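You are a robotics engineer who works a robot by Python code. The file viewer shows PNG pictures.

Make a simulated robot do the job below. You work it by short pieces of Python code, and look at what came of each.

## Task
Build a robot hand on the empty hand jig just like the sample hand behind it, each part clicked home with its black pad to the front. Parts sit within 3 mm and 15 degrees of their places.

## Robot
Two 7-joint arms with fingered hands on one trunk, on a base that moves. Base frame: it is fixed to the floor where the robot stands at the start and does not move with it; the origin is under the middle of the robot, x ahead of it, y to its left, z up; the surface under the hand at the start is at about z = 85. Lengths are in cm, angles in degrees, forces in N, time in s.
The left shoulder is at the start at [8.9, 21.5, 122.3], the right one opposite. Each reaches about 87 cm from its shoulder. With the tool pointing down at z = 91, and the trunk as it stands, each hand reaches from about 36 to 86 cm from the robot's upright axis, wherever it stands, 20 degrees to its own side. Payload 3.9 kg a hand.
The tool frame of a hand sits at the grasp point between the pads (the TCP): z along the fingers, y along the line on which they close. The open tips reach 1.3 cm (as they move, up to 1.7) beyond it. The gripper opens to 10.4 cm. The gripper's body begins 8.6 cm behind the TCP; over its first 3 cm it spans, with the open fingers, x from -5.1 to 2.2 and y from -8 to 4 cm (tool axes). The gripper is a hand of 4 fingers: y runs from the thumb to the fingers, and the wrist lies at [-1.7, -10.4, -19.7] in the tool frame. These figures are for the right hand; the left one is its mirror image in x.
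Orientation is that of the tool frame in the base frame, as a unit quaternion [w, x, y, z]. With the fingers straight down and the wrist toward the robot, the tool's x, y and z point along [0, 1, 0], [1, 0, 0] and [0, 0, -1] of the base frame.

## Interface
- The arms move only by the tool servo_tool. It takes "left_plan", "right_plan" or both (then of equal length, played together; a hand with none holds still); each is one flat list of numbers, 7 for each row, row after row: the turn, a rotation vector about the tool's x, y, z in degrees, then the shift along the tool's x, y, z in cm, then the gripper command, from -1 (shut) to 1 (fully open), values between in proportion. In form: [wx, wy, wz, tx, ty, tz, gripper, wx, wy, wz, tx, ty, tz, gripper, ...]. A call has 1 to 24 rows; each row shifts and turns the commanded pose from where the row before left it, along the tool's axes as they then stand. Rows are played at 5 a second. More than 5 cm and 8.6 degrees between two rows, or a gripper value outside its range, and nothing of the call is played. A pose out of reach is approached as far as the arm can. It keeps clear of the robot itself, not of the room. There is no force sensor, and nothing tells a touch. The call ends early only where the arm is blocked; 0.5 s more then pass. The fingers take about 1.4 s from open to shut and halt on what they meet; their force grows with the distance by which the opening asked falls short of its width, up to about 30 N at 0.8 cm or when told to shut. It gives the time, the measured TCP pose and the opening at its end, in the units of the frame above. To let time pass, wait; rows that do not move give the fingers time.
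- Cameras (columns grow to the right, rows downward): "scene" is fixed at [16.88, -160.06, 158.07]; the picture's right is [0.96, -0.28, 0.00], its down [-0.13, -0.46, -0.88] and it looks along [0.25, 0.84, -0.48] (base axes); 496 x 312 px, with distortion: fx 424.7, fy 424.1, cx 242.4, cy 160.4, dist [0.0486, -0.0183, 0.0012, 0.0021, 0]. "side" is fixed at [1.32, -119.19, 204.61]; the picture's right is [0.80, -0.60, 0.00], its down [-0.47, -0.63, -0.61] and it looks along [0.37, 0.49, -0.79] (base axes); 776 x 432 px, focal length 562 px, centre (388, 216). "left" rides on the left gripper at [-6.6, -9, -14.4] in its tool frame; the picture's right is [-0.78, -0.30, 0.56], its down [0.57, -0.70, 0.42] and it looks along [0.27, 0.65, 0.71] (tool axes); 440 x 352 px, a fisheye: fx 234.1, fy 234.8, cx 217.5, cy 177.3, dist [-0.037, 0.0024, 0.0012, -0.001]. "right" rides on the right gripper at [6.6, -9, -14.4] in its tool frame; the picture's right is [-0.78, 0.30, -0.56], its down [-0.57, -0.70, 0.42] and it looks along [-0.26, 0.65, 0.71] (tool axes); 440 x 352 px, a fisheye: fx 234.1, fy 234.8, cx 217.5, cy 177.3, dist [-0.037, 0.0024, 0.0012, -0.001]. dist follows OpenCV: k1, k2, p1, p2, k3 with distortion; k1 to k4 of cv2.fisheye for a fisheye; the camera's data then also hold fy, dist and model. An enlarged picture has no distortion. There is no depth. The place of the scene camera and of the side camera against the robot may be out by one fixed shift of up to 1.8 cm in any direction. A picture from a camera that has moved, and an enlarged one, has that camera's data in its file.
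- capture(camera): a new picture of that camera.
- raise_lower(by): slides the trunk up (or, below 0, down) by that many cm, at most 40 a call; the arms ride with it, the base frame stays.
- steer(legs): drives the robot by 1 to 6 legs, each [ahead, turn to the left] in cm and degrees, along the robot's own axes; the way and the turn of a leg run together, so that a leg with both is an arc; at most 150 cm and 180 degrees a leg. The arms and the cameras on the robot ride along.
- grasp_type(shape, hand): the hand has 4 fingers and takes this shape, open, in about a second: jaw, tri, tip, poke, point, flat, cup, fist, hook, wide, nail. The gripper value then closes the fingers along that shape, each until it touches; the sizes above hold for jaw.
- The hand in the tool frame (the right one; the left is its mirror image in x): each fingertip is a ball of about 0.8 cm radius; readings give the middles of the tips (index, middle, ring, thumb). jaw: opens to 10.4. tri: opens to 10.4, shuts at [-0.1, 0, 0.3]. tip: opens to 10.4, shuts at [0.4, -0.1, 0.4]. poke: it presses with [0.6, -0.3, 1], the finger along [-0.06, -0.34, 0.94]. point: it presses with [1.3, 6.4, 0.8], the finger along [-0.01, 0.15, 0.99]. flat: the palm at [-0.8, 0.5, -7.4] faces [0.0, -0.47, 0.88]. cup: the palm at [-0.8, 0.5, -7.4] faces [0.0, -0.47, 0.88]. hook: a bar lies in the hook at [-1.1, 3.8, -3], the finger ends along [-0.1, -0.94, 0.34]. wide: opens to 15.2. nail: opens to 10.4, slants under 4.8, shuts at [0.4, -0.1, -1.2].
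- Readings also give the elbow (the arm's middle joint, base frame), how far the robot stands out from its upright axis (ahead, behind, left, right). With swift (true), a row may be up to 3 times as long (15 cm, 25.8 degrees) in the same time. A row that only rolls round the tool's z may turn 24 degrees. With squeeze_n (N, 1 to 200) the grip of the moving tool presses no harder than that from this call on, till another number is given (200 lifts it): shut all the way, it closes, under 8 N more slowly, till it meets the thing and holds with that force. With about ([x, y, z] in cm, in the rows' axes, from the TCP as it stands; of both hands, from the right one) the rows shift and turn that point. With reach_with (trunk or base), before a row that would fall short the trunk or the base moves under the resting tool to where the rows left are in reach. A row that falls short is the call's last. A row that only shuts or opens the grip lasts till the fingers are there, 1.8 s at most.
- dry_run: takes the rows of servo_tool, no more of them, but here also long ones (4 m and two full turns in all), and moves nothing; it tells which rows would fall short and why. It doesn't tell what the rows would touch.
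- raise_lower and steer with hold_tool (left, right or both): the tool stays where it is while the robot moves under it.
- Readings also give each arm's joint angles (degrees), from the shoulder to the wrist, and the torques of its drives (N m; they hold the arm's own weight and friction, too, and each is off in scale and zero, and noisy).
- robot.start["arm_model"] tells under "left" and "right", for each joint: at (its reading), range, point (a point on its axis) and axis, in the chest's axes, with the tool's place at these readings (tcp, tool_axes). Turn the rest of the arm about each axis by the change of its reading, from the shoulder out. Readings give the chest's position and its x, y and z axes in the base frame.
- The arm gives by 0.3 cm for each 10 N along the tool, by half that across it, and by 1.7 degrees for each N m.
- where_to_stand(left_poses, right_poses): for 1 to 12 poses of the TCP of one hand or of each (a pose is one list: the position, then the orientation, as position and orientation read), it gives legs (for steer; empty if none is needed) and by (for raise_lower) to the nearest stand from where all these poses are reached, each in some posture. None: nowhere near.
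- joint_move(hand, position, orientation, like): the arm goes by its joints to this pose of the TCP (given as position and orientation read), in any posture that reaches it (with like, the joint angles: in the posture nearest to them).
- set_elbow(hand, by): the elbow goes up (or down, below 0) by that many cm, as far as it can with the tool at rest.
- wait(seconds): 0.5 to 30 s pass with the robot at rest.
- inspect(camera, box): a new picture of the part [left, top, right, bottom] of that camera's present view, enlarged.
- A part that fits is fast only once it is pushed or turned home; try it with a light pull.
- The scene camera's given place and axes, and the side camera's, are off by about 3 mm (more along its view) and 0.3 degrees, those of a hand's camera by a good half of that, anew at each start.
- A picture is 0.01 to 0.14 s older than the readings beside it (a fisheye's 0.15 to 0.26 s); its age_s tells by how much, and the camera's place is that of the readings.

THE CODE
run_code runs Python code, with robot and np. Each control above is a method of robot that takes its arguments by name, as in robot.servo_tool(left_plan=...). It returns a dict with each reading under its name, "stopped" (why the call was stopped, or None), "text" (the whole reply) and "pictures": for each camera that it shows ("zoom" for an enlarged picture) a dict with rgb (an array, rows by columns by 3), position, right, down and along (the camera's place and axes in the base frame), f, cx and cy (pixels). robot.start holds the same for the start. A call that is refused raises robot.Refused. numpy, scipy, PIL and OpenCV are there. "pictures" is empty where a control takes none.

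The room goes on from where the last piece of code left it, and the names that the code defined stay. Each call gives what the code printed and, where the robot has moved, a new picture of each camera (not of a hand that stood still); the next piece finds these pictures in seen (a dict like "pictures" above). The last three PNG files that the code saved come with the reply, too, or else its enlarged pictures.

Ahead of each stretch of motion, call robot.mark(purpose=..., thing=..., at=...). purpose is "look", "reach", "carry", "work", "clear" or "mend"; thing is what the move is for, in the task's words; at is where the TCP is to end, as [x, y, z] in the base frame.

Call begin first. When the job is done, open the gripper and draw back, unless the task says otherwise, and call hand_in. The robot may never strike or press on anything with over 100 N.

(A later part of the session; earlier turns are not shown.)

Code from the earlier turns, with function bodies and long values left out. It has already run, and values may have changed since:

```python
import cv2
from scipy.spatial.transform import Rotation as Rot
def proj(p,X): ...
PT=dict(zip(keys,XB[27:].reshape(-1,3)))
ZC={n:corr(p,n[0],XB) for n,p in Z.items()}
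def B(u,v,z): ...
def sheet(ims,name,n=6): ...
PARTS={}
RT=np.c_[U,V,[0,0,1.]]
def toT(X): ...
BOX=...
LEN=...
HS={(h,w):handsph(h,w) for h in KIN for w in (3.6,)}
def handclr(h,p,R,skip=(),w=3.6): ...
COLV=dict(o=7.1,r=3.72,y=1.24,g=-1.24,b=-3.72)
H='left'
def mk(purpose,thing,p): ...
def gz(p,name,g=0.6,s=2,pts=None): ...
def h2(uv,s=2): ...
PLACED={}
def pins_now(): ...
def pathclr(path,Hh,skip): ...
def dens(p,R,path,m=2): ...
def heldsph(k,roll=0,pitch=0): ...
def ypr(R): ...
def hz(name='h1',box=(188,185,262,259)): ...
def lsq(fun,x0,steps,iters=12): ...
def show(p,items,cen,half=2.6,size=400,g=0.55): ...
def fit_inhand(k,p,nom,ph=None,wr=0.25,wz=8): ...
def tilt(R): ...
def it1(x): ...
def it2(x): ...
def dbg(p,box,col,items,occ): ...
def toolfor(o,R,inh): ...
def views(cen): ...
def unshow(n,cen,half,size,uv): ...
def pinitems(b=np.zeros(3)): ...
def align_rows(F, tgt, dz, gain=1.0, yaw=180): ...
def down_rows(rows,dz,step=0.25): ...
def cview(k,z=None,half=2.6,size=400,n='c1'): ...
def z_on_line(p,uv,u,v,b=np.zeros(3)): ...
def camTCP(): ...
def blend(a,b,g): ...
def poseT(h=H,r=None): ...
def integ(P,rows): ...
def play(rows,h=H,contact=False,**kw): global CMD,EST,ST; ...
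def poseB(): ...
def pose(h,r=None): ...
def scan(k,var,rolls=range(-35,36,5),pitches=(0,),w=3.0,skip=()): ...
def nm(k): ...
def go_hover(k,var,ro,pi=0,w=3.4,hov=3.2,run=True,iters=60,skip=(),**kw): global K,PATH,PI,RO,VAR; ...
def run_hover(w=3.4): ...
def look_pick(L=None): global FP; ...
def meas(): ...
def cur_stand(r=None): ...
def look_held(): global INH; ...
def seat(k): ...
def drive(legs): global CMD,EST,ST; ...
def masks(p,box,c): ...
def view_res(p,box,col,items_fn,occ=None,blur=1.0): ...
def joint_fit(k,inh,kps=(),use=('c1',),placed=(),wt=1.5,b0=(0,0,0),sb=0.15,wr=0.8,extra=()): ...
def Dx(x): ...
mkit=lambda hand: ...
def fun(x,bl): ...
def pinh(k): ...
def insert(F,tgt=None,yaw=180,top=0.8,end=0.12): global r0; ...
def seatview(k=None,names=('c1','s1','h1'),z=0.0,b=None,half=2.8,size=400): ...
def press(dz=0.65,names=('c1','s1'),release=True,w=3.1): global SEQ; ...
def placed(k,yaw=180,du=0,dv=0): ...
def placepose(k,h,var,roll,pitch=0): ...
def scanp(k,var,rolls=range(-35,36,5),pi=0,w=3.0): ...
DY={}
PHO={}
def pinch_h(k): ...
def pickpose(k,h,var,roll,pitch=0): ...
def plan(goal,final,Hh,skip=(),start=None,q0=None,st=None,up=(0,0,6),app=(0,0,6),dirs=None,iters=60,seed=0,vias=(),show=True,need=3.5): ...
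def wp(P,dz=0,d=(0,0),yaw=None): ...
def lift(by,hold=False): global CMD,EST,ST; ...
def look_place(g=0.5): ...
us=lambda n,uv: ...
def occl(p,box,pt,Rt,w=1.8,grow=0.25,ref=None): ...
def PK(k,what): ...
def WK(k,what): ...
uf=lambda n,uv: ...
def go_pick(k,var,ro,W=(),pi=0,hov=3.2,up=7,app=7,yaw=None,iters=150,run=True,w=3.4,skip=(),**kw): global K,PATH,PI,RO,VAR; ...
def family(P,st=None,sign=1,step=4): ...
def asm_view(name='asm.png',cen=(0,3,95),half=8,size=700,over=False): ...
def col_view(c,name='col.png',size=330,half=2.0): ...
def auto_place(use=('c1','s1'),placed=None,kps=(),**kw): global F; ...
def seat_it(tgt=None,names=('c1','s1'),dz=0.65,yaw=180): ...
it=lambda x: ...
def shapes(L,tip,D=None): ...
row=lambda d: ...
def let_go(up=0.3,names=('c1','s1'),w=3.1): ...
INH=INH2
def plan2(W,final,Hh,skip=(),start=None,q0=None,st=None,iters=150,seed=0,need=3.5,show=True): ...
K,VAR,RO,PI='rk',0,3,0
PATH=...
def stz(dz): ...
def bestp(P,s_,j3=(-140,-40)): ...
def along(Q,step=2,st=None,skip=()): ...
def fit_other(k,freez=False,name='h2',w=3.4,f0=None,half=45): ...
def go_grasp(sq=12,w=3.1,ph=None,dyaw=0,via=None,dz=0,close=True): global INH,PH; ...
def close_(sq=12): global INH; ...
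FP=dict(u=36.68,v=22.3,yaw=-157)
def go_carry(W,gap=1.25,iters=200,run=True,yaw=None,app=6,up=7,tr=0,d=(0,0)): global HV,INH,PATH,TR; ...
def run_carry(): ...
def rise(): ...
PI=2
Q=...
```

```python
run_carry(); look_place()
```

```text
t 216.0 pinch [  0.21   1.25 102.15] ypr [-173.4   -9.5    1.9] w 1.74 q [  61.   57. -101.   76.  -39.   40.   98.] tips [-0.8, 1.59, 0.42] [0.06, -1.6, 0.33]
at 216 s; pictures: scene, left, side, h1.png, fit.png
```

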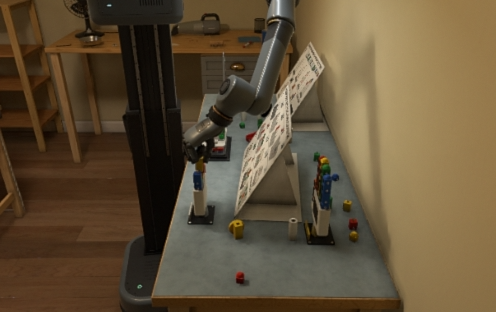

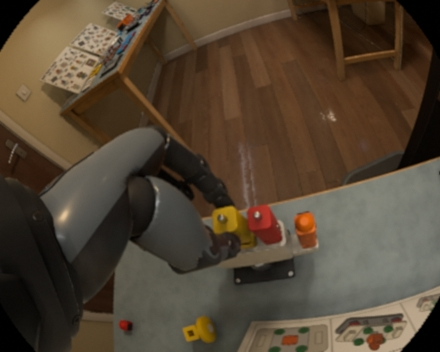

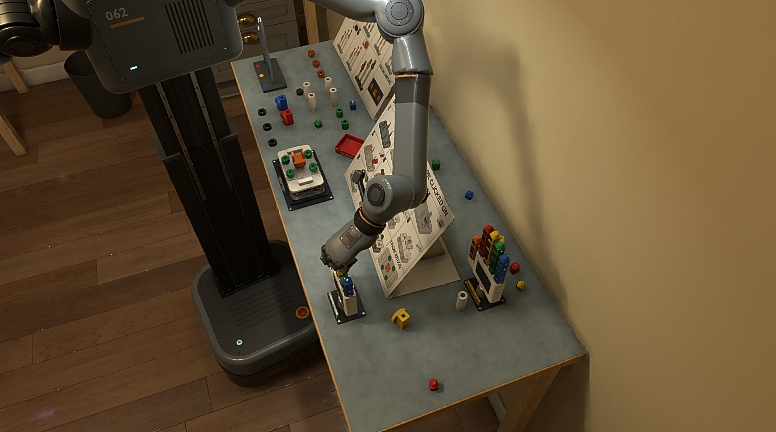

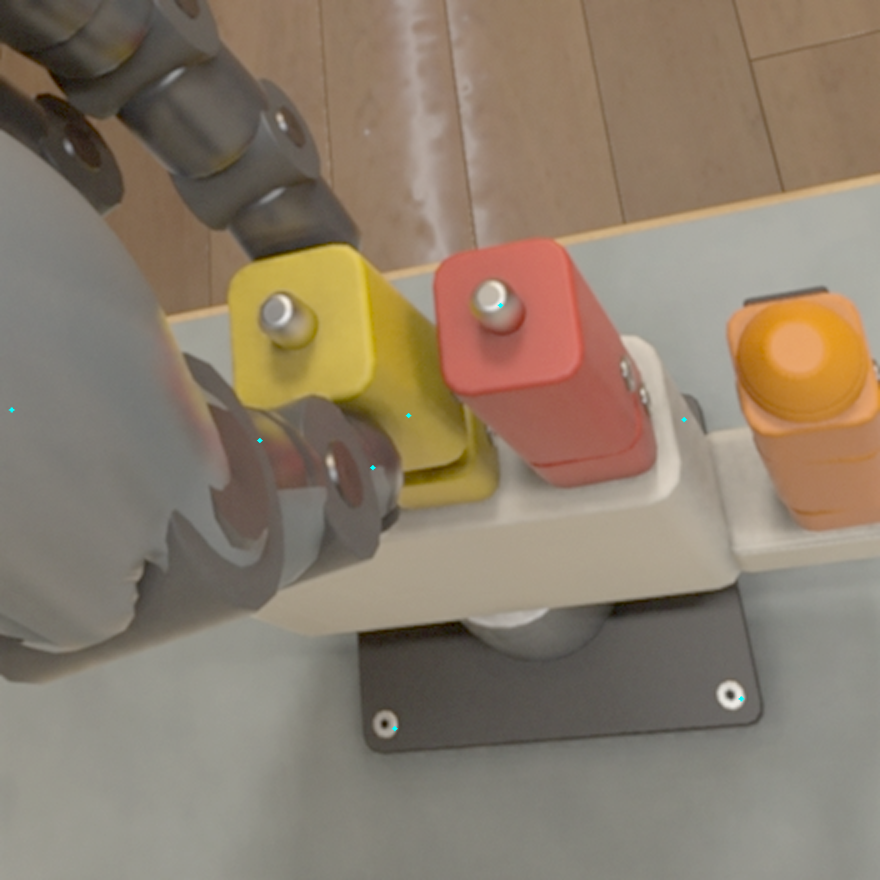

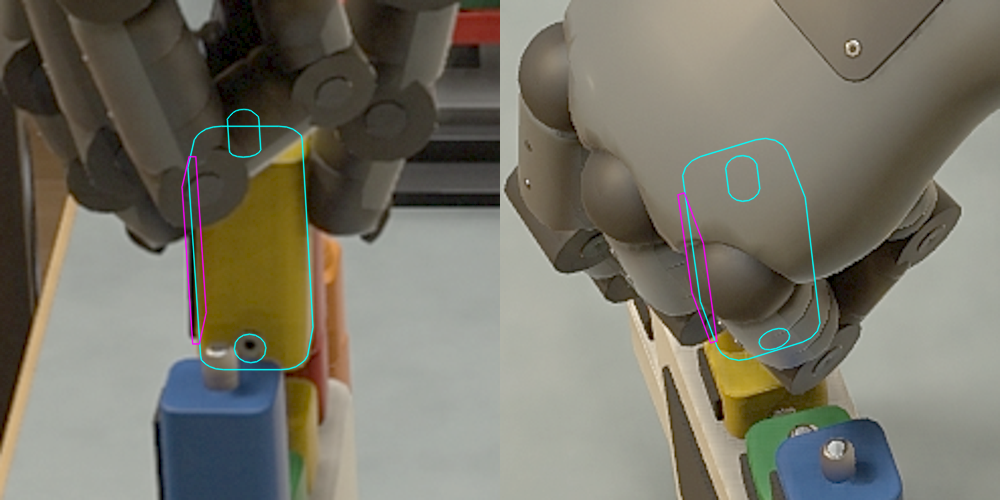

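```python
F=joint_fit(K,INH,kps=[('h1',WK('rl','top'),h2((491,294))),('h1',WK('rl','rivL'),h2((628,373))),('h1',WK('rk','rivL'),h2((643,397))),('h1',PT['jig_bl'],h2((731,695))),('h1',PT['jig_br'],h2((385,723))),('h1',PK(K,'top'),h2((276,311))),
 ('c1',PK(K,'rivR'),us('c1',(249,345))),('c1',WK('bl','top'),us('c1',(218,351)))],use=('c1',),placed=['r','o'],sb=0.25)
```

```text
part-seat [-0.13  0.07  1.08] yaw,tilt u,v [-176.6    4.3    1.8] bias [-0.12 -0.13  0.08] inhand shift [0.   0.1  0.02] cost 1801 kp res [[-2.1, 0.6], [-0.1, -0.1], [2.4, 2.3], [1.0, -1.3], [1.2, -0.2], [0.1, -1.2], [-0.2, 0.3], [0.7, -1.8]]
at 216 s; pictures: fit.png
```

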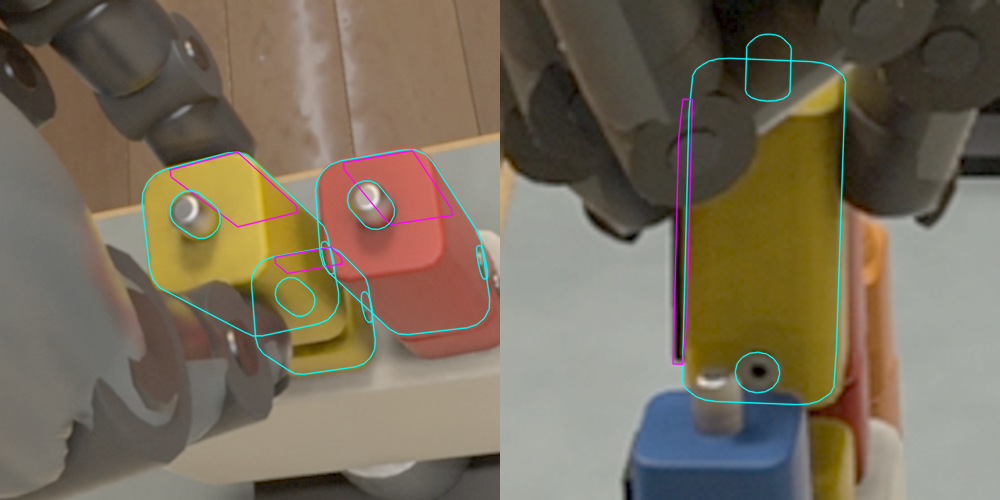

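```python
views(seat(K)+[0,0,1.5]); hz('h1',(178,165,308,295))
sheet([show(ZC['h1'],[],F['cenh'],3.5,700),show(ZC['c1'],[],F['cen'],3.2,700)],'fit.png',2)
```

```text
at 216 s; pictures: fit.png
```

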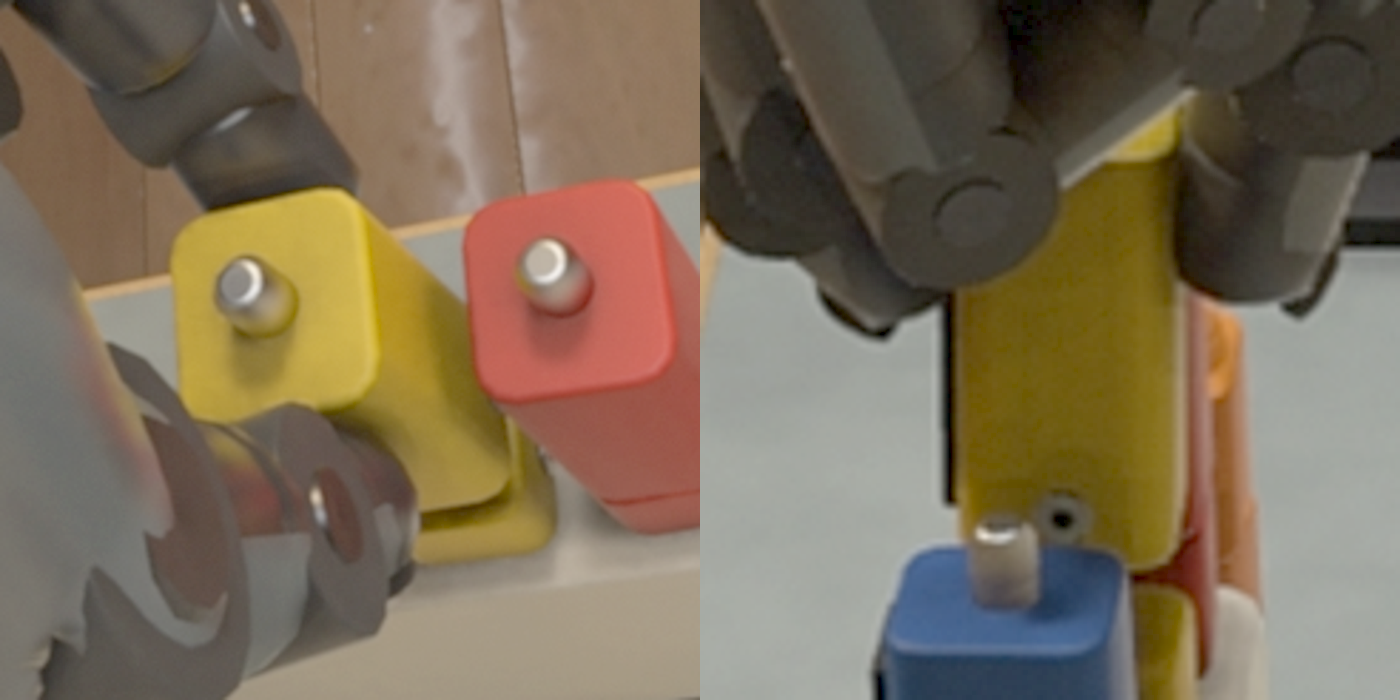

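```python
def sdist(P2,pts):
    hull=cv2.convexHull(P2.astype(np.float32)); return np.array([-cv2.pointPolygonTest(hull,(float(a),float(b)),True) for a,b in pts])
def edge_fit(k,inh,kps,edges,sb=0.25,wr=0.3,names=('h1','c1')):
    # edges: (view, part key or None, shape name, [px..])
    pt,Rt=pose('left'); S=shapes(LEN[k],k[1]=='t'); o0=pt+Rt@inh[0]; R0=Rt@inh[1]; zc=max(LEN[k]-0.7,0.5)
    def ps(x): R=Rot.from_rotvec(np.radians(x[3:6])).as_matrix()@R0; return o0+R0@[0,0,zc]+x[:3]-R@[0,0,zc],R
    def fun(x):
        o,R=ps(x); r=[]
        for n,X,uv in kps:
            X=o+R@np.array(X[1]) if isinstance(X,tuple) else X
            r.append((proj(ZC[n],X+(x[6:9] if n[0]=='h' else 0))[0]-uv)*(1 if n[0]=='h' else 1.25))
        for n,j,sh,pts in edges:
            oo,RR,SS=(o,R,S) if j is None else (B(*PLACED[j]['o']),RT@PLACED[j]['R'],shapes(LEN[j],j[1]=='t'))
            r.append(sdist(proj(ZC[n],SS[sh]@RR.T+oo+(x[6:9] if n[0]=='h' else 0)),pts)*(1 if n[0]=='h' else 1.25))
        return np.concatenate(r+[x[6:9]/sb*0.7,x[3:6]*wr*np.array([1,1,.4]),(x[:3]+x[6:9])/0.2*0.7])
    x,c=lsq(fun,np.zeros(9),[.02]*3+[.7]*3+[.02]*3,15); o,R=ps(x); b=x[6:9]
    OT=[j for j in PLACED if abs(COLV[j[0]]-COLV[k[0]])<3.5 and j==[i for i in PLACED if i[0]==j[0]][-1]]
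    ot=lambda b:[(B(*PLACED[j]['o'])+b,RT@PLACED[j]['R'],shapes(LEN[j],j[1]=='t'),1) for j in OT]
    sheet([show(ZC[n],[(o+b,R,S,1)]+ot(b),o+b+[0,0,LEN[k]/2-0.5],3.5,600) if n[0]=='h' else show(ZC[n],[(o,R,S,1)],o+[0,0,LEN[k]/2-0.3],3.2,600) for n in names],'fit.png',len(names))
    out=dict(o=toT(o),R=RT.T@R,b=b@RT,inh=(Rt.T@(o+b-pt),Rt.T@R),c=c,cen=o+[0,0,LEN[k]/2-0.3],cenh=o+b+[0,0,LEN[k]/2-0.5])
    print('part-seat',out['o']-seat(k),'yaw,tilt u,v',tilt(out['R']),'bias',out['b'],'cost %.1f'%c,'res',np.round(fun(x)[:-9],1).tolist()); return out
F0=F; uh=lambda L:[unshow('h1',F0['cenh'],3.5,700,q) for q in L]; uc=lambda L:[unshow('c1',F0['cen'],3.2,700,(q[0]-700,q[1])) for q in L]
print(shapes(4.1,False).keys())
F=edge_fit(K,INH,[('h1',WK('rl','top'),uh([(543,259)])[0]),('h1',PK(K,'top'),uh([(238,283)])[0]),('h1',PT['jig_bl'],h2((731,695))),('h1',PT['jig_br'],h2((385,723))),('c1',PK(K,'rivR'),uc([(1062,519)])[0])],
 [('h1',None,'body',uh([(250,201),(310,187),(172,260),(178,370),(400,243),(455,303),(430,511),(480,503),(508,478)])),('h1','yk','body',uh([(430,563),(500,555),(553,520)])),('h1','rl','body',uh([(520,195),(610,180),(466,250),(473,360),(540,437),(600,500)])),
  ('c1',None,'body',uc([(957,300),(959,480),(1184,330),(1185,520),(1145,570)]))])
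```

```text
dict_keys(['body', 'pad', 'pin', 'riv1', 'riv-1'])
part-seat [0.06 0.18 1.  ] yaw,tilt u,v [177.4   0.9  -0.3] bias [-0.04 -0.07  0.22] cost 83.0 res [-0.1, 1.2, -0.5, -2.9, 2.5, 0.2, 1.7, 1.2, 1.2, 2.1, 1.2, 2.5, 1.2, -1.4, -0.4, -2.1, 1.9, 1.7, 1.8, 0.2, 0.2, -2.4, 1.4, 1.2, -1.6, -1.5, -1.9, 1.9, 0.8, 2.5, -1.7, -0.7, 0.4]
at 216 s; pictures: fit.png
```

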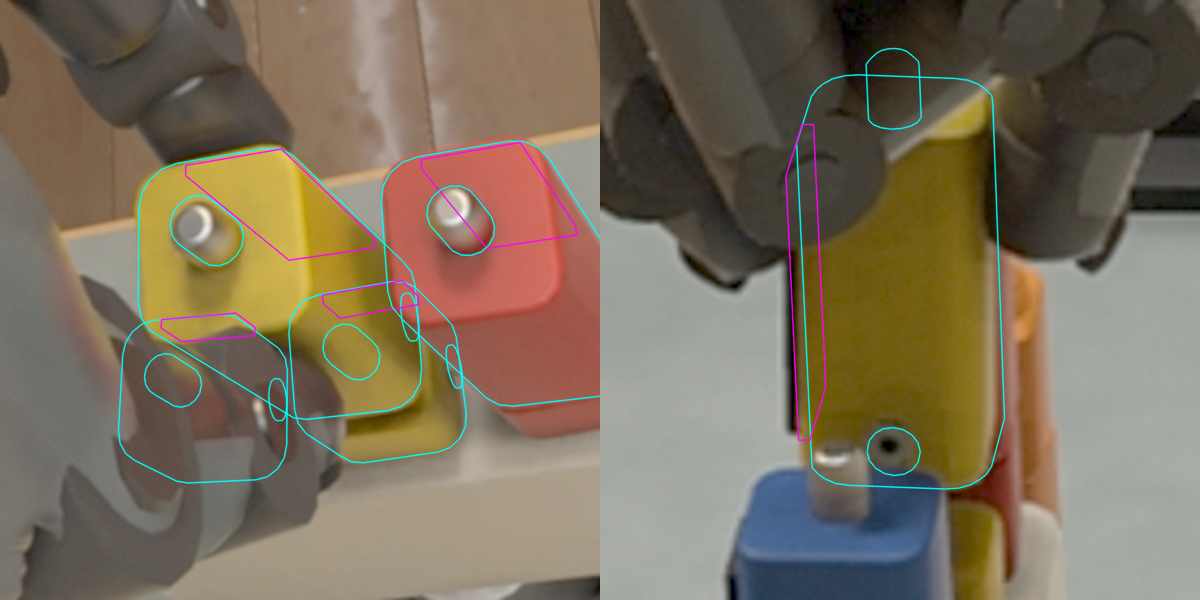

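```python
def edge_fit(k,inh,kps,edges,sb=0.25,wr=0.3,names=('h1','c1'),so=1.5):
    pt,Rt=pose('left'); S=shapes(LEN[k],k[1]=='t'); o0=pt+Rt@inh[0]; R0=Rt@inh[1]; zc=max(LEN[k]-0.7,0.5)
    def ps(x): R=Rot.from_rotvec(np.radians(x[3:6])).as_matrix()@R0; return o0+R0@[0,0,zc]+x[:3]-R@[0,0,zc],R
    def pr(n,X,x): return proj(ZC[n],X+(x[6:9] if n[0]=='h' else 0))+(x[9:11] if n[0]=='c' else x[11:13] if n[0]=='s' else 0)
    def fun(x):
        o,R=ps(x); r=[]
        for n,X,uv in kps:
            X=o+R@np.array(X[1]) if isinstance(X,tuple) else X
            r.append((pr(n,X,x)[0]-uv)*(1 if n[0]=='h' else 1.25))
        for n,j,sh,pts in edges:
            oo,RR,SS=(o,R,S) if j is None else (B(*PLACED[j]['o']),RT@PLACED[j]['R'],shapes(LEN[j],j[1]=='t'))
            r.append((sdist(pr(n,SS[sh]@RR.T+oo,x),pts)-x[13 if n[0]=='h' else 14])*(1 if n[0]=='h' else 1.25))
        return np.concatenate(r+[x[6:9]/sb*0.7,x[3:6]*wr*np.array([1,1,.4]),(x[:3]+x[6:9])/0.2*0.7,x[9:13]/so*0.7,x[13:15]*0.7])
    x,c=lsq(fun,np.zeros(15),[.02]*3+[.7]*3+[.02]*3+[.5]*6,15); o,R=ps(x); b=x[6:9]
    OT=[j for j in PLACED if abs(COLV[j[0]]-COLV[k[0]])<3.5 and j==[i for i in PLACED if i[0]==j[0]][-1]]
    ot=lambda b:[(B(*PLACED[j]['o'])+b,RT@PLACED[j]['R'],shapes(LEN[j],j[1]=='t'),1) for j in OT]
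    sheet([show(ZC[n],[(o+b,R,S,1)]+ot(b),o+b+[0,0,LEN[k]/2-0.5],3.5,600) if n[0]=='h' else show(ZC[n],[(o,R,S,1)]+[q for q,j in zip(ot(0),OT) if j[0]==k[0]],o+[0,0,LEN[k]/2-0.3],3.2,600) for n in names],'fit.png',len(names))
    out=dict(o=toT(o),R=RT.T@R,b=b@RT,inh=(Rt.T@(o+b-pt),Rt.T@R),c=c,cen=o+[0,0,LEN[k]/2-0.3],cenh=o+b+[0,0,LEN[k]/2-0.5])
    print('part-seat',out['o']-seat(k),'yaw,tilt u,v',tilt(out['R']),'bias',out['b'],'px',x[9:].round(1),'cost %.1f'%c,'res',np.round(fun(x)[:-15],1).tolist()); return out
F=edge_fit(K,INH,[('h1',WK('rl','top'),uh([(543,259)])[0]),('h1',PK(K,'top'),uh([(238,283)])[0]),('h1',PT['jig_bl'],h2((731,695))),('h1',PT['jig_br'],h2((385,723))),('c1',PK(K,'rivR'),uc([(1062,519)])[0]),('c1',WK('bl','top'),uc([(1003,531)])[0])],
 [('h1',None,'body',uh([(250,201),(310,187),(172,260),(178,370),(400,243),(455,303),(430,511),(480,503),(508,478)])),('h1','yk','body',uh([(430,563),(500,555),(553,520)])),('h1','rl','body',uh([(520,195),(610,180),(466,250),(473,360),(540,437),(600,500)])),
  ('c1',None,'body',uc([(957,300),(959,480),(1184,330),(1185,520),(1145,570)])),('c1','yk','body',uc([(1195,640),(1197,680)])),('c1','bl','body',uc([(1133,620),(1137,690),(886,660),(950,548),(1070,548)]))],so=3)
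```

```text
part-seat [0.08 0.18 1.08] yaw,tilt u,v [179.2   1.1   0. ] bias [-0.07 -0.08  0.15] px [-1.   1.2  0.   0.   0.5  0.8] cost 80.4 res [0.1, 1.2, -0.1, -2.4, 2.2, -0.3, 1.9, 0.7, 1.6, 1.5, -1.2, -0.5, 1.3, 2.0, 0.5, -1.2, -0.5, -2.1, 1.5, 1.7, 1.5, 0.1, 0.0, -2.8, 1.1, 0.9, -1.8, -1.6, -2.0, 1.7, -0.0, 1.3, -2.0, -1.1, 0.0, 0.4, 0.3, 1.7, 1.7, -0.6, -0.8, -0.6]
at 216 s; pictures: fit.png
```

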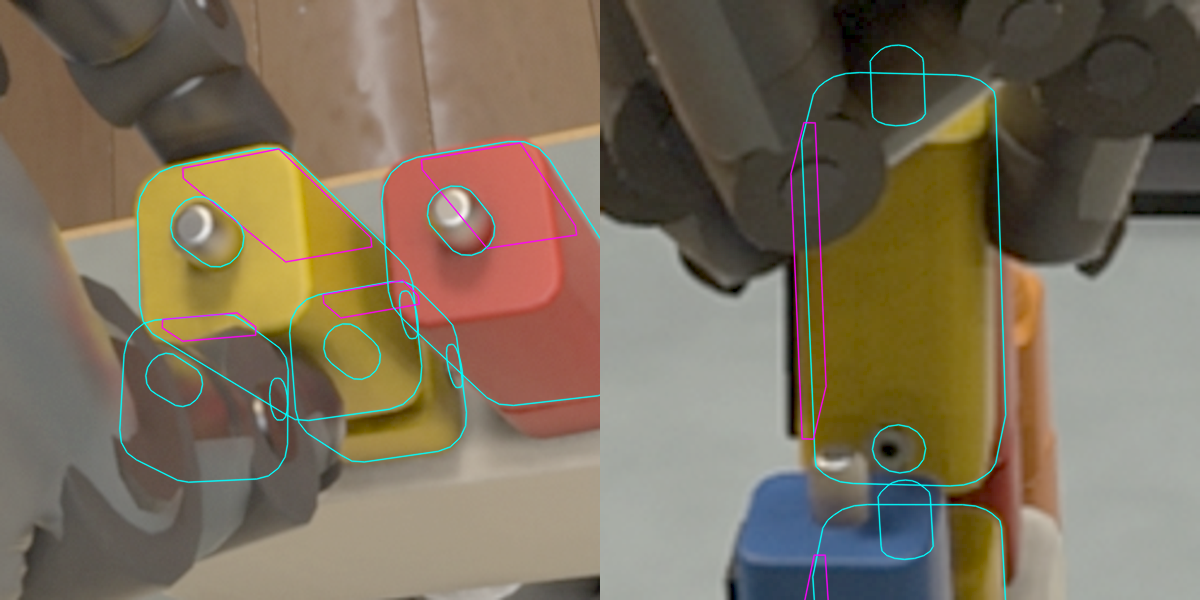

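```python
F['o']=F['o']+[-0.04,0,0]; seat_it(names=('c1','h1'))
```

```text
hand at seat (np.float64(0.9776088787669035), 'col_r')
t 217.1 pinch [  0.11   1.07 101.19] ypr [-172.6   -9.4    3. ] w 1.74 q [  61.   56. -101.   74.  -40.   39.   99.] tips [-0.8, 1.59, 0.42] [0.06, -1.6, 0.33]
force [-1.25 -1.21 -2.1 ]
press force [ 0.05 -1.03 -7.62] [-0.69, 1.48, 0.38] [0.06, -1.6, 0.33]
t 219.7 pinch [  0.11   1.09 100.87] ypr [-172.5   -9.4    3. ] w 3.14 q [  61.   56. -101.   74.  -40.   39.   98.] tips [-0.93, 2.29, 0.35] [-0.06, -2.37, 0.34]
at 220 s; pictures: scene, left, side, fit.png
```

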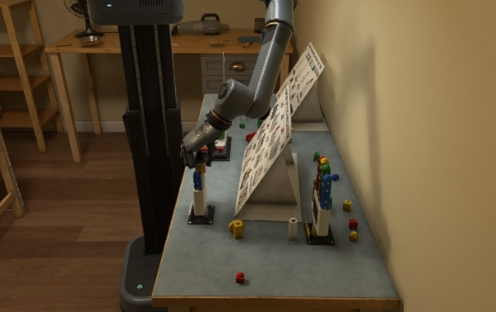

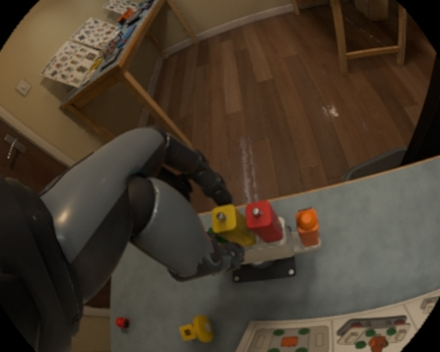

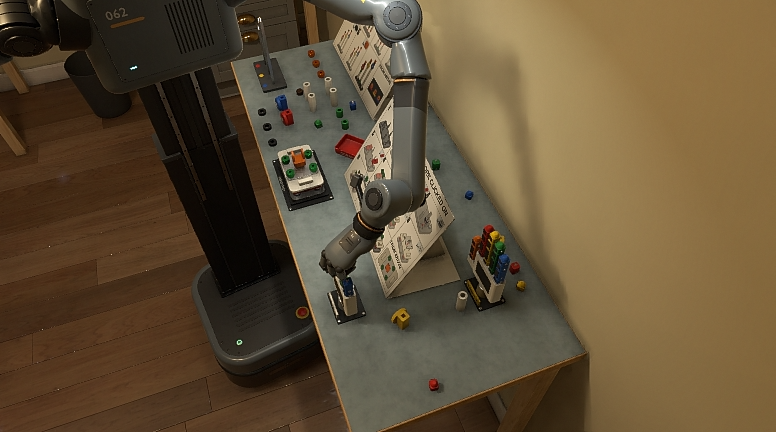

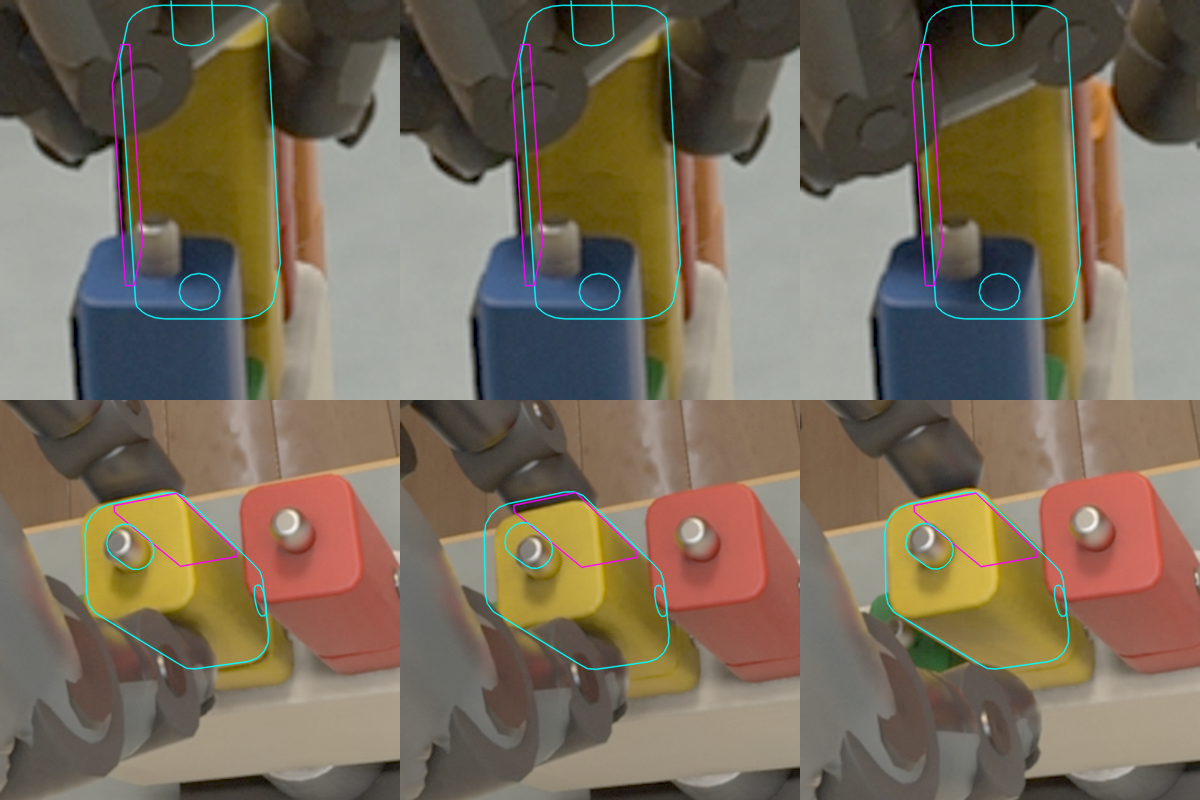

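```python
placed('yl',180); DY['gl']=4
scan('gl',2,range(-20,16,5),[-5,0,5,10]); scanp('gl',2,range(-20,21,10))
for ro,pi in((-5,0),(0,5),(-10,5)):
    print(ro,pi); family(pickpose('gl',H,2,ro,pi),sign=1)
print({k:(np.round(BOX[k][0],1),np.round(BOX[k][1],1)) for k in('sample','sthumb','sfing','sblue','sjig','base1')})
```

```text
gl v2 yaw -49 p-5: -20:0.9ym -15:1.0ym -10:1.1ym -5:1.0board1 0:-0.0board1 5:-1.0board1 10:-1.9board1 15:-2.6board1
gl v2 yaw -49 p0: -20:0.8ym -15:0.8ym -10:0.9ym -5:1.0ym 0:0.6board1 5:-0.3board1 10:-1.2board1 15:-2.0board1
gl v2 yaw -49 p5: -20:0.5ym -15:0.7ym -10:0.8ym -5:0.9ym 0:1.0ym 5:0.4board1 10:-0.5board1 15:-1.3board1
gl v2 yaw -49 p10: -20:0.2ym -15:0.5ym -10:0.6ym -5:0.8ym 0:0.9ym 5:1.0ym 10:0.4board1 15:-0.5board1
gl place v2: -20:-0.2pin_y -10:0.3pin_y 0:0.7pin_y 10:1.2pin_y 20:1.2col_b
-5 0
   [  62.   46. -143.   46. -131.   11.  -42.] 0.8 board1 25.8
   [  57.   52. -126.   46. -128.   13.  -60.] 1.6 board1 26.9
   [  50.   56. -109.   46. -129.   17.  -74.] 1.5 board1 27.6
   [  41.   59.  -91.   47. -132.   20.  -85.] 1.4 board1 27.7
   [  34.   59.  -75.   47. -135.   22.  -93.] 1.3 board1 27.3
   [  27.   58.  -60.   48. -139.   25. -101.] 1.3 board1 26.7
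   [  18.   53.  -38.   48. -146.   29. -114.] 1.2 board1 25.1
   [  10.   43.  -12.   49. -155.   32. -130.] 1.2 board1 22.1
0 5
   [  59.   48. -143.   40.  -75.   10. -102.] 1.0 board1 26.2
   [  55.   52. -127.   40.  -91.   15. -100.] 1.0 board1 26.7
   [  50.   55. -110.   40. -103.   19. -102.] 1.0 board1 27.2
   [  43.   56.  -94.   41. -113.   23. -105.] 1.0 board1 27.2
   [  32.   56.  -65.   42. -128.   30. -113.] 1.0 board1 26.3
   [  22.   51.  -39.   44. -141.   35. -122.] 0.9 board1 24.7
   [  15.   43.  -14.   46. -155.   39. -133.] 0.9 board1 22.0
   [ 47.   1. 117.  59. 150.  27. 139.] -3.8 board1 12.7
   [ 55.   4. 134.  58. 150.  22. 123.] -4.3 board1 15.1
-10 5
   [  48.   57. -122.   42.  -50.    2. -141.] 3.0 board1 27.5
   [  44.   58. -110.   40.  -71.    7. -129.] 3.0 board1 27.6
   [  39.   58.  -96.   39.  -85.   11. -125.] 3.0 board1 27.6
   [  27.   57.  -63.   40. -108.   19. -128.] 3.0 board1 26.4
   [  19.   53.  -41.   40. -120.   24. -134.] 3.0 board1 25.1
   [  15.   48.  -25.   41. -129.   28. -139.] 3.0 board1 23.7
   [  12.   41.   -6.   42. -140.   32. -147.] 2.1 board1 21.6
   [ 47.   5. 123.  56. 159.  33. 130.] -3.9 board1 13.8
   [ 55.   9. 141.  56. 156.  29. 115.] -3.1 board1 16.3
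{'sample': (array([32.4, -8.5, 90.7]), array([1.4, 5.2, 5.7])), 'sthumb': (array([32.4, -1.7, 92. ]), array([1.3, 1.5, 6.6])), 'sfing': (array([ 32.4,  -7.2, 101.8]), array([1.1, 3.6, 5.7])), 'sblue': (array([ 32.4, -12.2, 100.9]), array([1.1, 1. , 4.7])), 'sjig': (array([32.4, -8.5, 85. ]), array([3.8, 4.8, 0.6])), 'base1': (array([20.5, 18.3, 85. ]), array([ 9.6, 21. ,  0.3]))}
at 220 s; pictures: none, as the robot has not moved
```

```python
PHO['gl']=3.2
st=cur_stand()
for ro,pi in((-6,6),(-4,8),(-2,10)):
    P=pickpose('gl',H,2,ro,pi); print(ro,pi,handclr(H,*P,skip=('gl','table'),w=3.0),bestp(P,st),handclr(H,*placepose('gl',H,2,ro,0),skip=('gl','pin_g','col_g'),w=2.2))
Q=go_pick('gl',2,-4,[(3,4,116,140,-6,2),(14,10,121,70,-3,3),(28,10,121,5,-3,8),(37,5,111,-32,-5,11)],pi=8,up=6,app=8,yaw=-45,run=False,iters=300); print(np.round(Q[::4])); along(Q)
print(pathclr(dens(*poseT(),PATH),HS[(H,3.6)],('gl','table'))[0].round(1)[::2])
```

```text
-6 6 (np.float64(0.8905322419795899), 'ym') ([43, 57, -100, 39, -92, 15, -117], np.float64(2.3), 'board1') (np.float64(0.5338863069021157), 'pin_y')
-4 8 (np.float64(0.891648716036613), 'ym') ([44, 56, -102, 37, -86, 17, -123], np.float64(2.2), 'board1') (np.float64(0.6238345341310226), 'pin_y')
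-2 10 (np.float64(0.9013637618881923), 'ym') ([44, 55, -101, 35, -84, 21, -128], np.float64(2.2), 'board1') (np.float64(0.7150778082412085), 'pin_y')
cost 42.1 rows 33 ik True hand 0.7 col_y (short 0.0) arm 1.6 board1 (end 2.2) self 27.4 jm 16 dq 11 qend [  45.   56. -104.   37.  -84.   17. -123.]
[[0, 1, 107, -173, -9, 3], [3, 4, 117, 140, -6, 2], [14, 10, 121, 71, -4, 3], [27, 10, 121, 6, -3, 8], [37, 5, 111, -23, -8, 11], [37, 4, 93, -45, -5, 9]]
[[  62.   56. -101.   74.  -40.   39.   99.]
 [  67.   61. -101.   81.  -42.   43.  101.]
 [  70.   64. -100.   82.  -43.   55.   91.]
 [  74.   65.  -99.   83.  -45.   66.   80.]
 [  77.   66.  -99.   83.  -48.   76.   68.]
 [  79.   67.  -99.   84.  -52.   84.   55.]
 [  81.   70. -100.   87.  -58.   91.   42.]
 [  83.   73. -100.   91.  -65.   96.   29.]
 [  85.   77. -101.   96.  -74.   98.   14.]
 [  86.   82. -101.   99.  -83.   98.   -3.]
 [  87.   88. -102.  103.  -91.   95.  -20.]
 [  87.   95. -103.  106.  -99.   89.  -39.]
 [  85.   99. -104.  104. -105.   77.  -58.]
 [  78.   96. -107.   92. -104.   57.  -78.]
 [  69.   87. -109.   77. -100.   38.  -94.]
 [  58.   73. -109.   61.  -96.   24. -106.]
 [  51.   64. -108.   49.  -91.   19. -114.]
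 [  45.   56. -104.   37.  -84.   17. -123.]]
6.8bo 6.8bo 6.8bo 6.8bo 6.8bo 6.8bo 6.8bo 6.8bo 6.8bo 6.8bo 6.8bo 6.8bo 6.8bo 6.8bo 6.8bo 6.8bo 6.8bo 6.8bo 6.8bo 6.8bo 6.8bo 6.8bo 6.8bo 6.8bo 6.8bo 6.8bo 6.8bo 6.8bo 6.1wa 5.6wa 5.0bo 2.8bo 1.9bo 1.6bo 2.2bo
[0.7 1.4 3.6 5.5 7.2 7.8 7.8 7.8 7.8 7.8 7.8 7.8 7.8 7.8 7.8 7.8 7.8 7.8 7.8 7.8 7.8 7.8 7.8 7.8 7.  5.9 5.8 5.9 4.6 4.2 2.8 1.  1.4]
at 220 s; pictures: none, as the robot has not moved
```

```python
Q=go_pick('gl',2,-7,[(3,4,116,140,-6,2),(14,10,121,70,-3,3),(28,10,121,5,-3,8),(38,5,111,-30,-9,12)],pi=10,up=6,app=8,yaw=-45,run=False,iters=300); print(np.round(Q[::6])); along(Q)
print(pathclr(dens(*poseT(),PATH),HS[(H,3.6)],('gl','table'))[0].round(1)[::2])
```

```text
cost 20.9 rows 33 ik True hand 0.7 ym (short 0.0) arm 2.8 board1 (end 3.3) self 27.2 jm 16 dq 13 qend [  41.   56.  -98.   35.  -72.   17. -138.]
[[0, 1, 107, -173, -9, 3], [3, 4, 116, 140, -6, 2], [14, 10, 121, 70, -3, 3], [28, 10, 121, 5, -3, 8], [38, 5, 111, -25, -9, 12], [37, 4, 96, -45, -7, 10]]
[[  62.   56. -101.   74.  -40.   39.   99.]
 [  69.   63. -101.   82.  -42.   49.   97.]
 [  73.   64.  -99.   82.  -45.   66.   80.]
 [  77.   66.  -99.   83.  -50.   80.   62.]
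 [  80.   69. -100.   86.  -58.   91.   42.]
 [  84.   75. -100.   94.  -69.   97.   21.]
 [  86.   82. -101.   99.  -83.   98.   -4.]
 [  87.   91. -103.  104.  -96.   92.  -31.]
 [  85.  100. -104.  103. -105.   76.  -60.]
 [  73.   92. -108.   82.  -98.   44.  -92.]
 [  56.   74. -108.   60.  -88.   22. -115.]
 [  45.   61. -102.   43.  -77.   17. -131.]]
6.8bo 6.8bo 6.8bo 6.8bo 6.8bo 6.8bo 6.8bo 6.8bo 6.8bo 6.8bo 6.8bo 6.8bo 6.8bo 6.8bo 6.8bo 6.8bo 6.8bo 6.8bo 6.8bo 6.8bo 6.8bo 6.8bo 6.8bo 6.8bo 6.8bo 6.8bo 6.8bo 6.1wa 4.6wa 4.3wa 4.2wa 3.5bo 2.9bo 2.8bo 3.3bo
[0.7 1.4 3.6 5.4 7.  7.8 7.8 7.8 7.8 7.8 7.8 7.8 7.8 7.8 7.8 7.8 7.8 7.8 7.8 7.8 7.8 7.8 7.8 7.8 7.1 6.2 6.5 4.9 3.7 3.6 3.3 1.6 2. ]
at 220 s; pictures: none, as the robot has not moved
```

```python
run_hover(3.2)
```

```text
t 227.3 pinch [36.8   4.02 91.25] ypr [-44.7  -7.   10.1] w 3.21 q [  46.   64. -102.   47.  -81.   18. -127.] tips [-0.93, 2.29, 0.35] [-0.03, -2.54, 0.24]
seen at [ 36.89   3.55 133.15] map [ 36.85   3.9  131.3 ] cost 420
at 227 s; pictures: scene, left, side, fit.png
```

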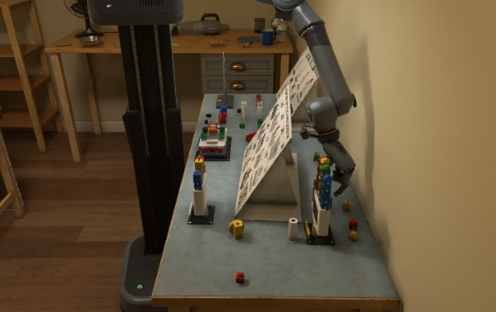

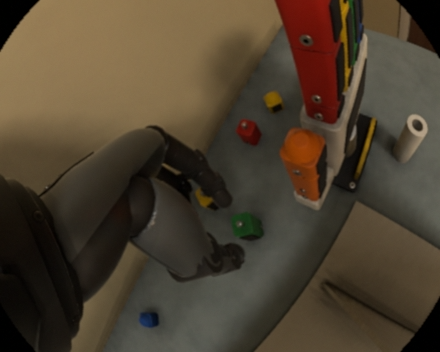

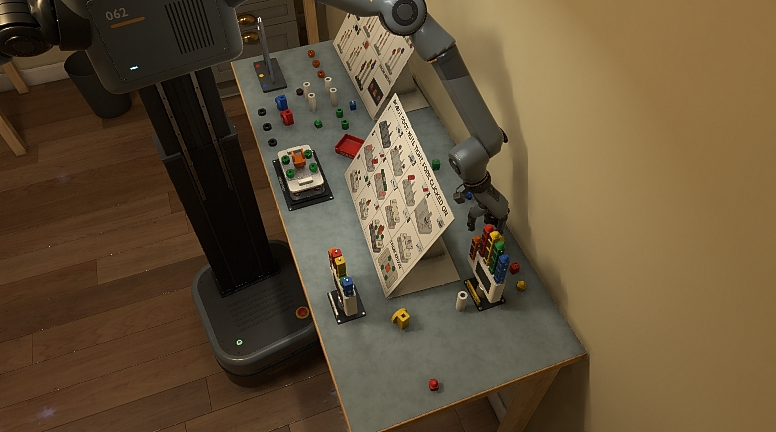

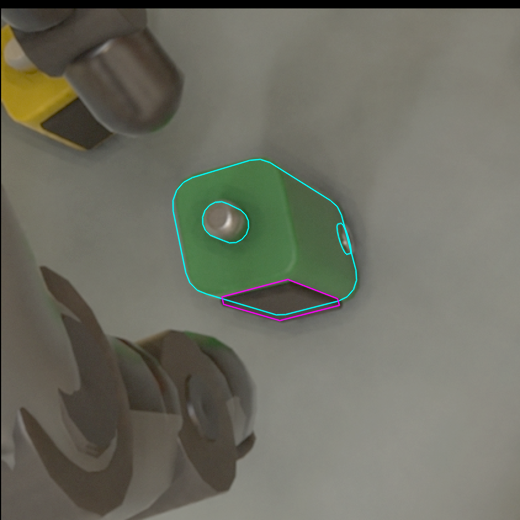

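```python
res={k:fit_other(k,half=36) for k in('rm','yt','ym')}; g=fit_other('gl',True,f0=FP)
sheet([res[k][1] for k in res]+[g[1]],'fit.png',4)
```

```text
rm seen at [42.22 -5.74  2.41] map [42.06 -5.64 -0.01] cost 198
yt seen at [ 41.32 -10.64 137.16] map [ 41.2  -10.63 138.22] cost 131
ym seen at [ 42.39   2.76 150.67] map [ 42.23   2.72 151.28] cost 65
gl seen at [ 36.96   3.55 132.02  -0.22] map [ 36.89   3.55 133.15] cost 255
at 227 s; pictures: fit.png
```

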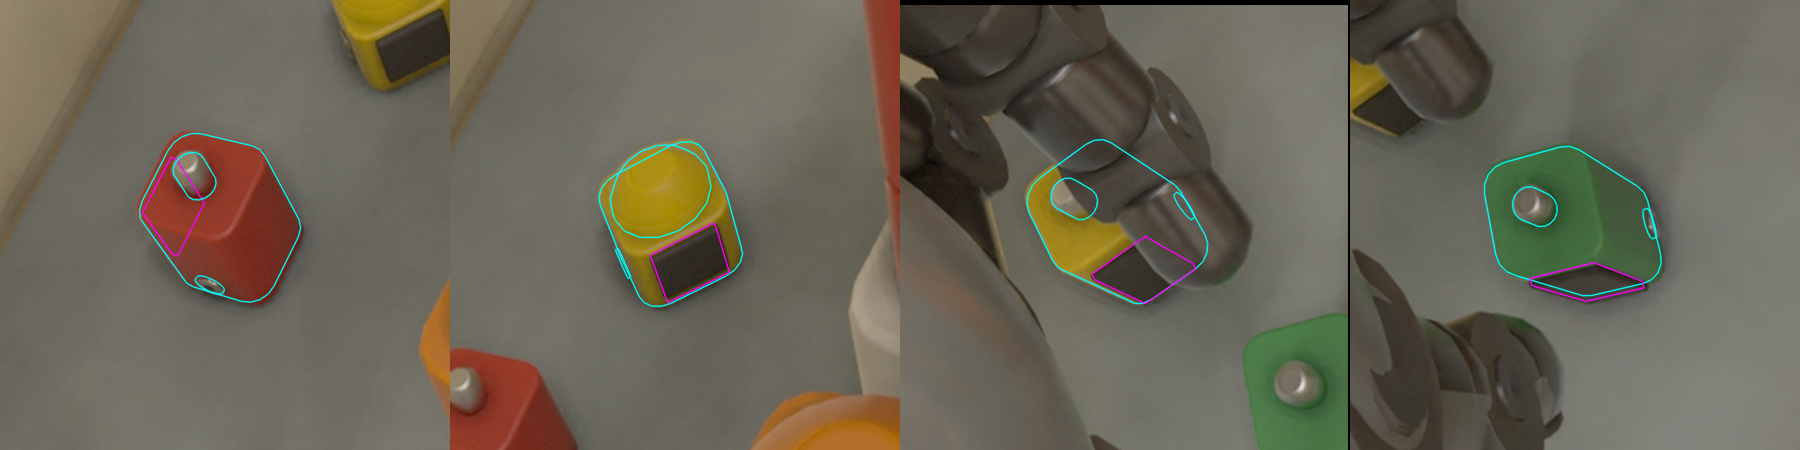

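```python
for k in res: PARTS[k].update(u=res[k][0][0],v=res[k][0][1],yaw=res[k][0][2])
FP=dict(u=36.95,v=3.55,yaw=132.3); PI=8; go_grasp(dyaw=4,dz=-0.15,w=3.1)
```

```text
rows 4 ik True arm 2.4 board1 self 27.3 hand 0.9 ym @3 jm 34 q [  42.   56. -100.   36.  -79.   15. -129.]
t 230.1 pinch [36.89  3.59 87.9 ] ypr [-43.8  -7.    8.1] w 1.8 q [  42.   56.  -99.   36.  -78.   16. -130.] tips [-0.77, 1.48, 0.44] [0.12, -1.61, 0.18]
in hand: shift [-0.16  0.16  0.3 ] yaw,tilt [129.3   4.   -5.6] was [132.3   0.   -0. ] cost 121
at 230 s; pictures: scene, left, side, fit.png
```

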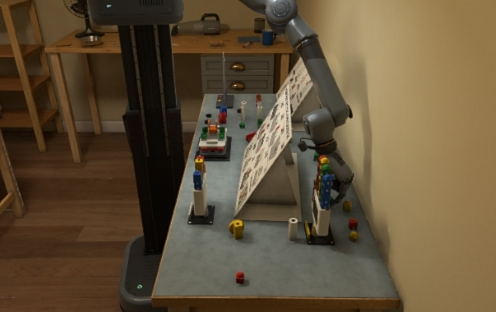

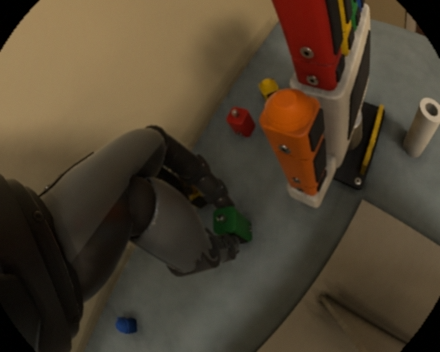

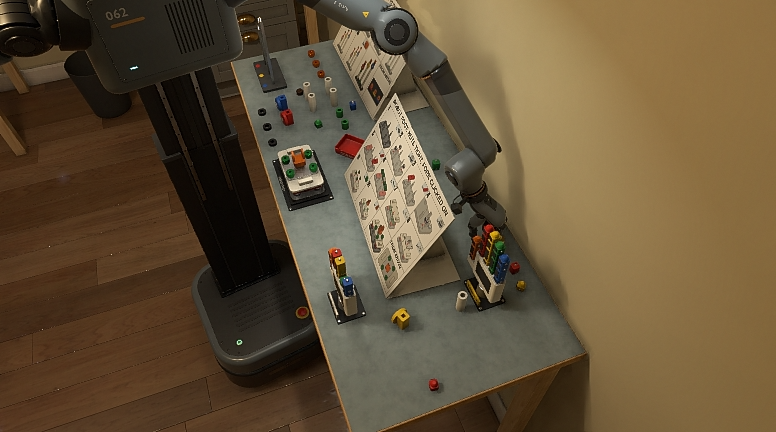

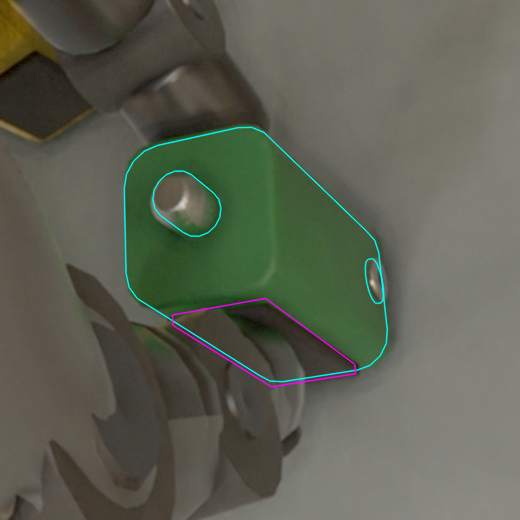

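```python
PI=1
Q=go_carry([(38,5,111,-25,-9,12),(28,8,122,0,-5,8),(12,5,120,4,-5,3)],up=8,app=4,yaw=0,run=False,iters=300,gap=3.7); print(np.round(Q[::4])); along(Q); print(ypr(HV[1]))
print(pathclr(dens(*poseT(),PATH),heldsph(K,RO,PI),('gl','table'))[0].round(1)[::2])
```

```text
cost 9.0 rows 18 ik True hand 0.6 col_y (short 0.0) arm 3.3 board1 (end 6.8) self 24.7 jm 23 dq 18 qend [  76.   36.  -99.   78. -109.   89.  -14.]
[[38, 3, 89, -47, -9, 8], [36, 5, 112, -27, -10, 12], [28, 9, 121, -4, -2, 8], [12, 5, 120, 0, -6, 3], [0, -1, 108, 7, -8, 1]]
[[  41.   58.  -97.   37.  -76.   15. -135.]
 [  50.   70. -104.   54.  -85.   19. -119.]
 [  64.   84. -107.   73.  -95.   31. -102.]
 [  75.   96. -106.   88. -101.   49.  -89.]
 [  84.   99. -103.  103. -107.   73.  -68.]
 [  87.   91. -101.  111. -107.   85.  -47.]
 [  86.   74.  -99.  109. -106.   91.  -29.]
 [  82.   54.  -99.   96. -107.   92.  -18.]
 [  78.   39.  -99.   81. -108.   91.  -14.]
 [  76.   36.  -99.   78. -109.   89.  -14.]]
3.3bo 3.5wa 3.7wa 4.3wa 4.9wa 5.9wa 6.8bo 6.8bo 6.8bo 6.8bo 6.8bo 6.8bo 6.8bo 6.8bo 6.8bo 6.8bo 6.8bo 6.8bo 6.8bo 6.8bo
[ 6.9  -8.27  1.34]
[1.  2.2 2.5 3.8 4.2 5.1 6.7 5.7 5.  5.1 6.5 7.8 7.8 7.8 7.8 4.2 2.  0.8]
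at 230 s; pictures: none, as the robot has not moved
```

```python
def look_place(g=0.5,gap=1.25):
    views(seat(K)+[0,0,gap+0.25+LEN[K]/4]); pt,Rt=pose(H); it=[(pt+Rt@INH[0],Rt@INH[1],shapes(LEN[K],K[1]=='t'),1)]
    globals()['CEN']=B(*seat(K))+[0,0,gap-0.25+LEN[K]/2]
    hz('h1',(178,165,308,295))
    kn=[B(0.02,COLV[c],z+0.6) for c,(z,ks) in pins_now().items() if not any(j[1]=='t' for j in ks)]
    gz(ZC['h1'],'h1.png',pts=np.r_[kn,[PT[j] for j in('jig_fl','jig_bl','jig_br','jig_fr')]],g=g)
    sheet([show(ZC[n],it,CEN,4.5,500) for n in('c1','s1')],'fit.png',2)
run_carry(); look_place(gap=3.2)
```

```text
t 234.3 pinch [ -0.21  -1.28 104.57] ypr [ 7.1 -8.3  1.4] w 1.88 q [  76.   36. -100.   77. -109.   89.  -14.] tips [-0.77, 1.48, 0.44] [-0.01, -1.66, 0.19]
at 234 s; pictures: scene, left, side, h1.png, fit.png
```

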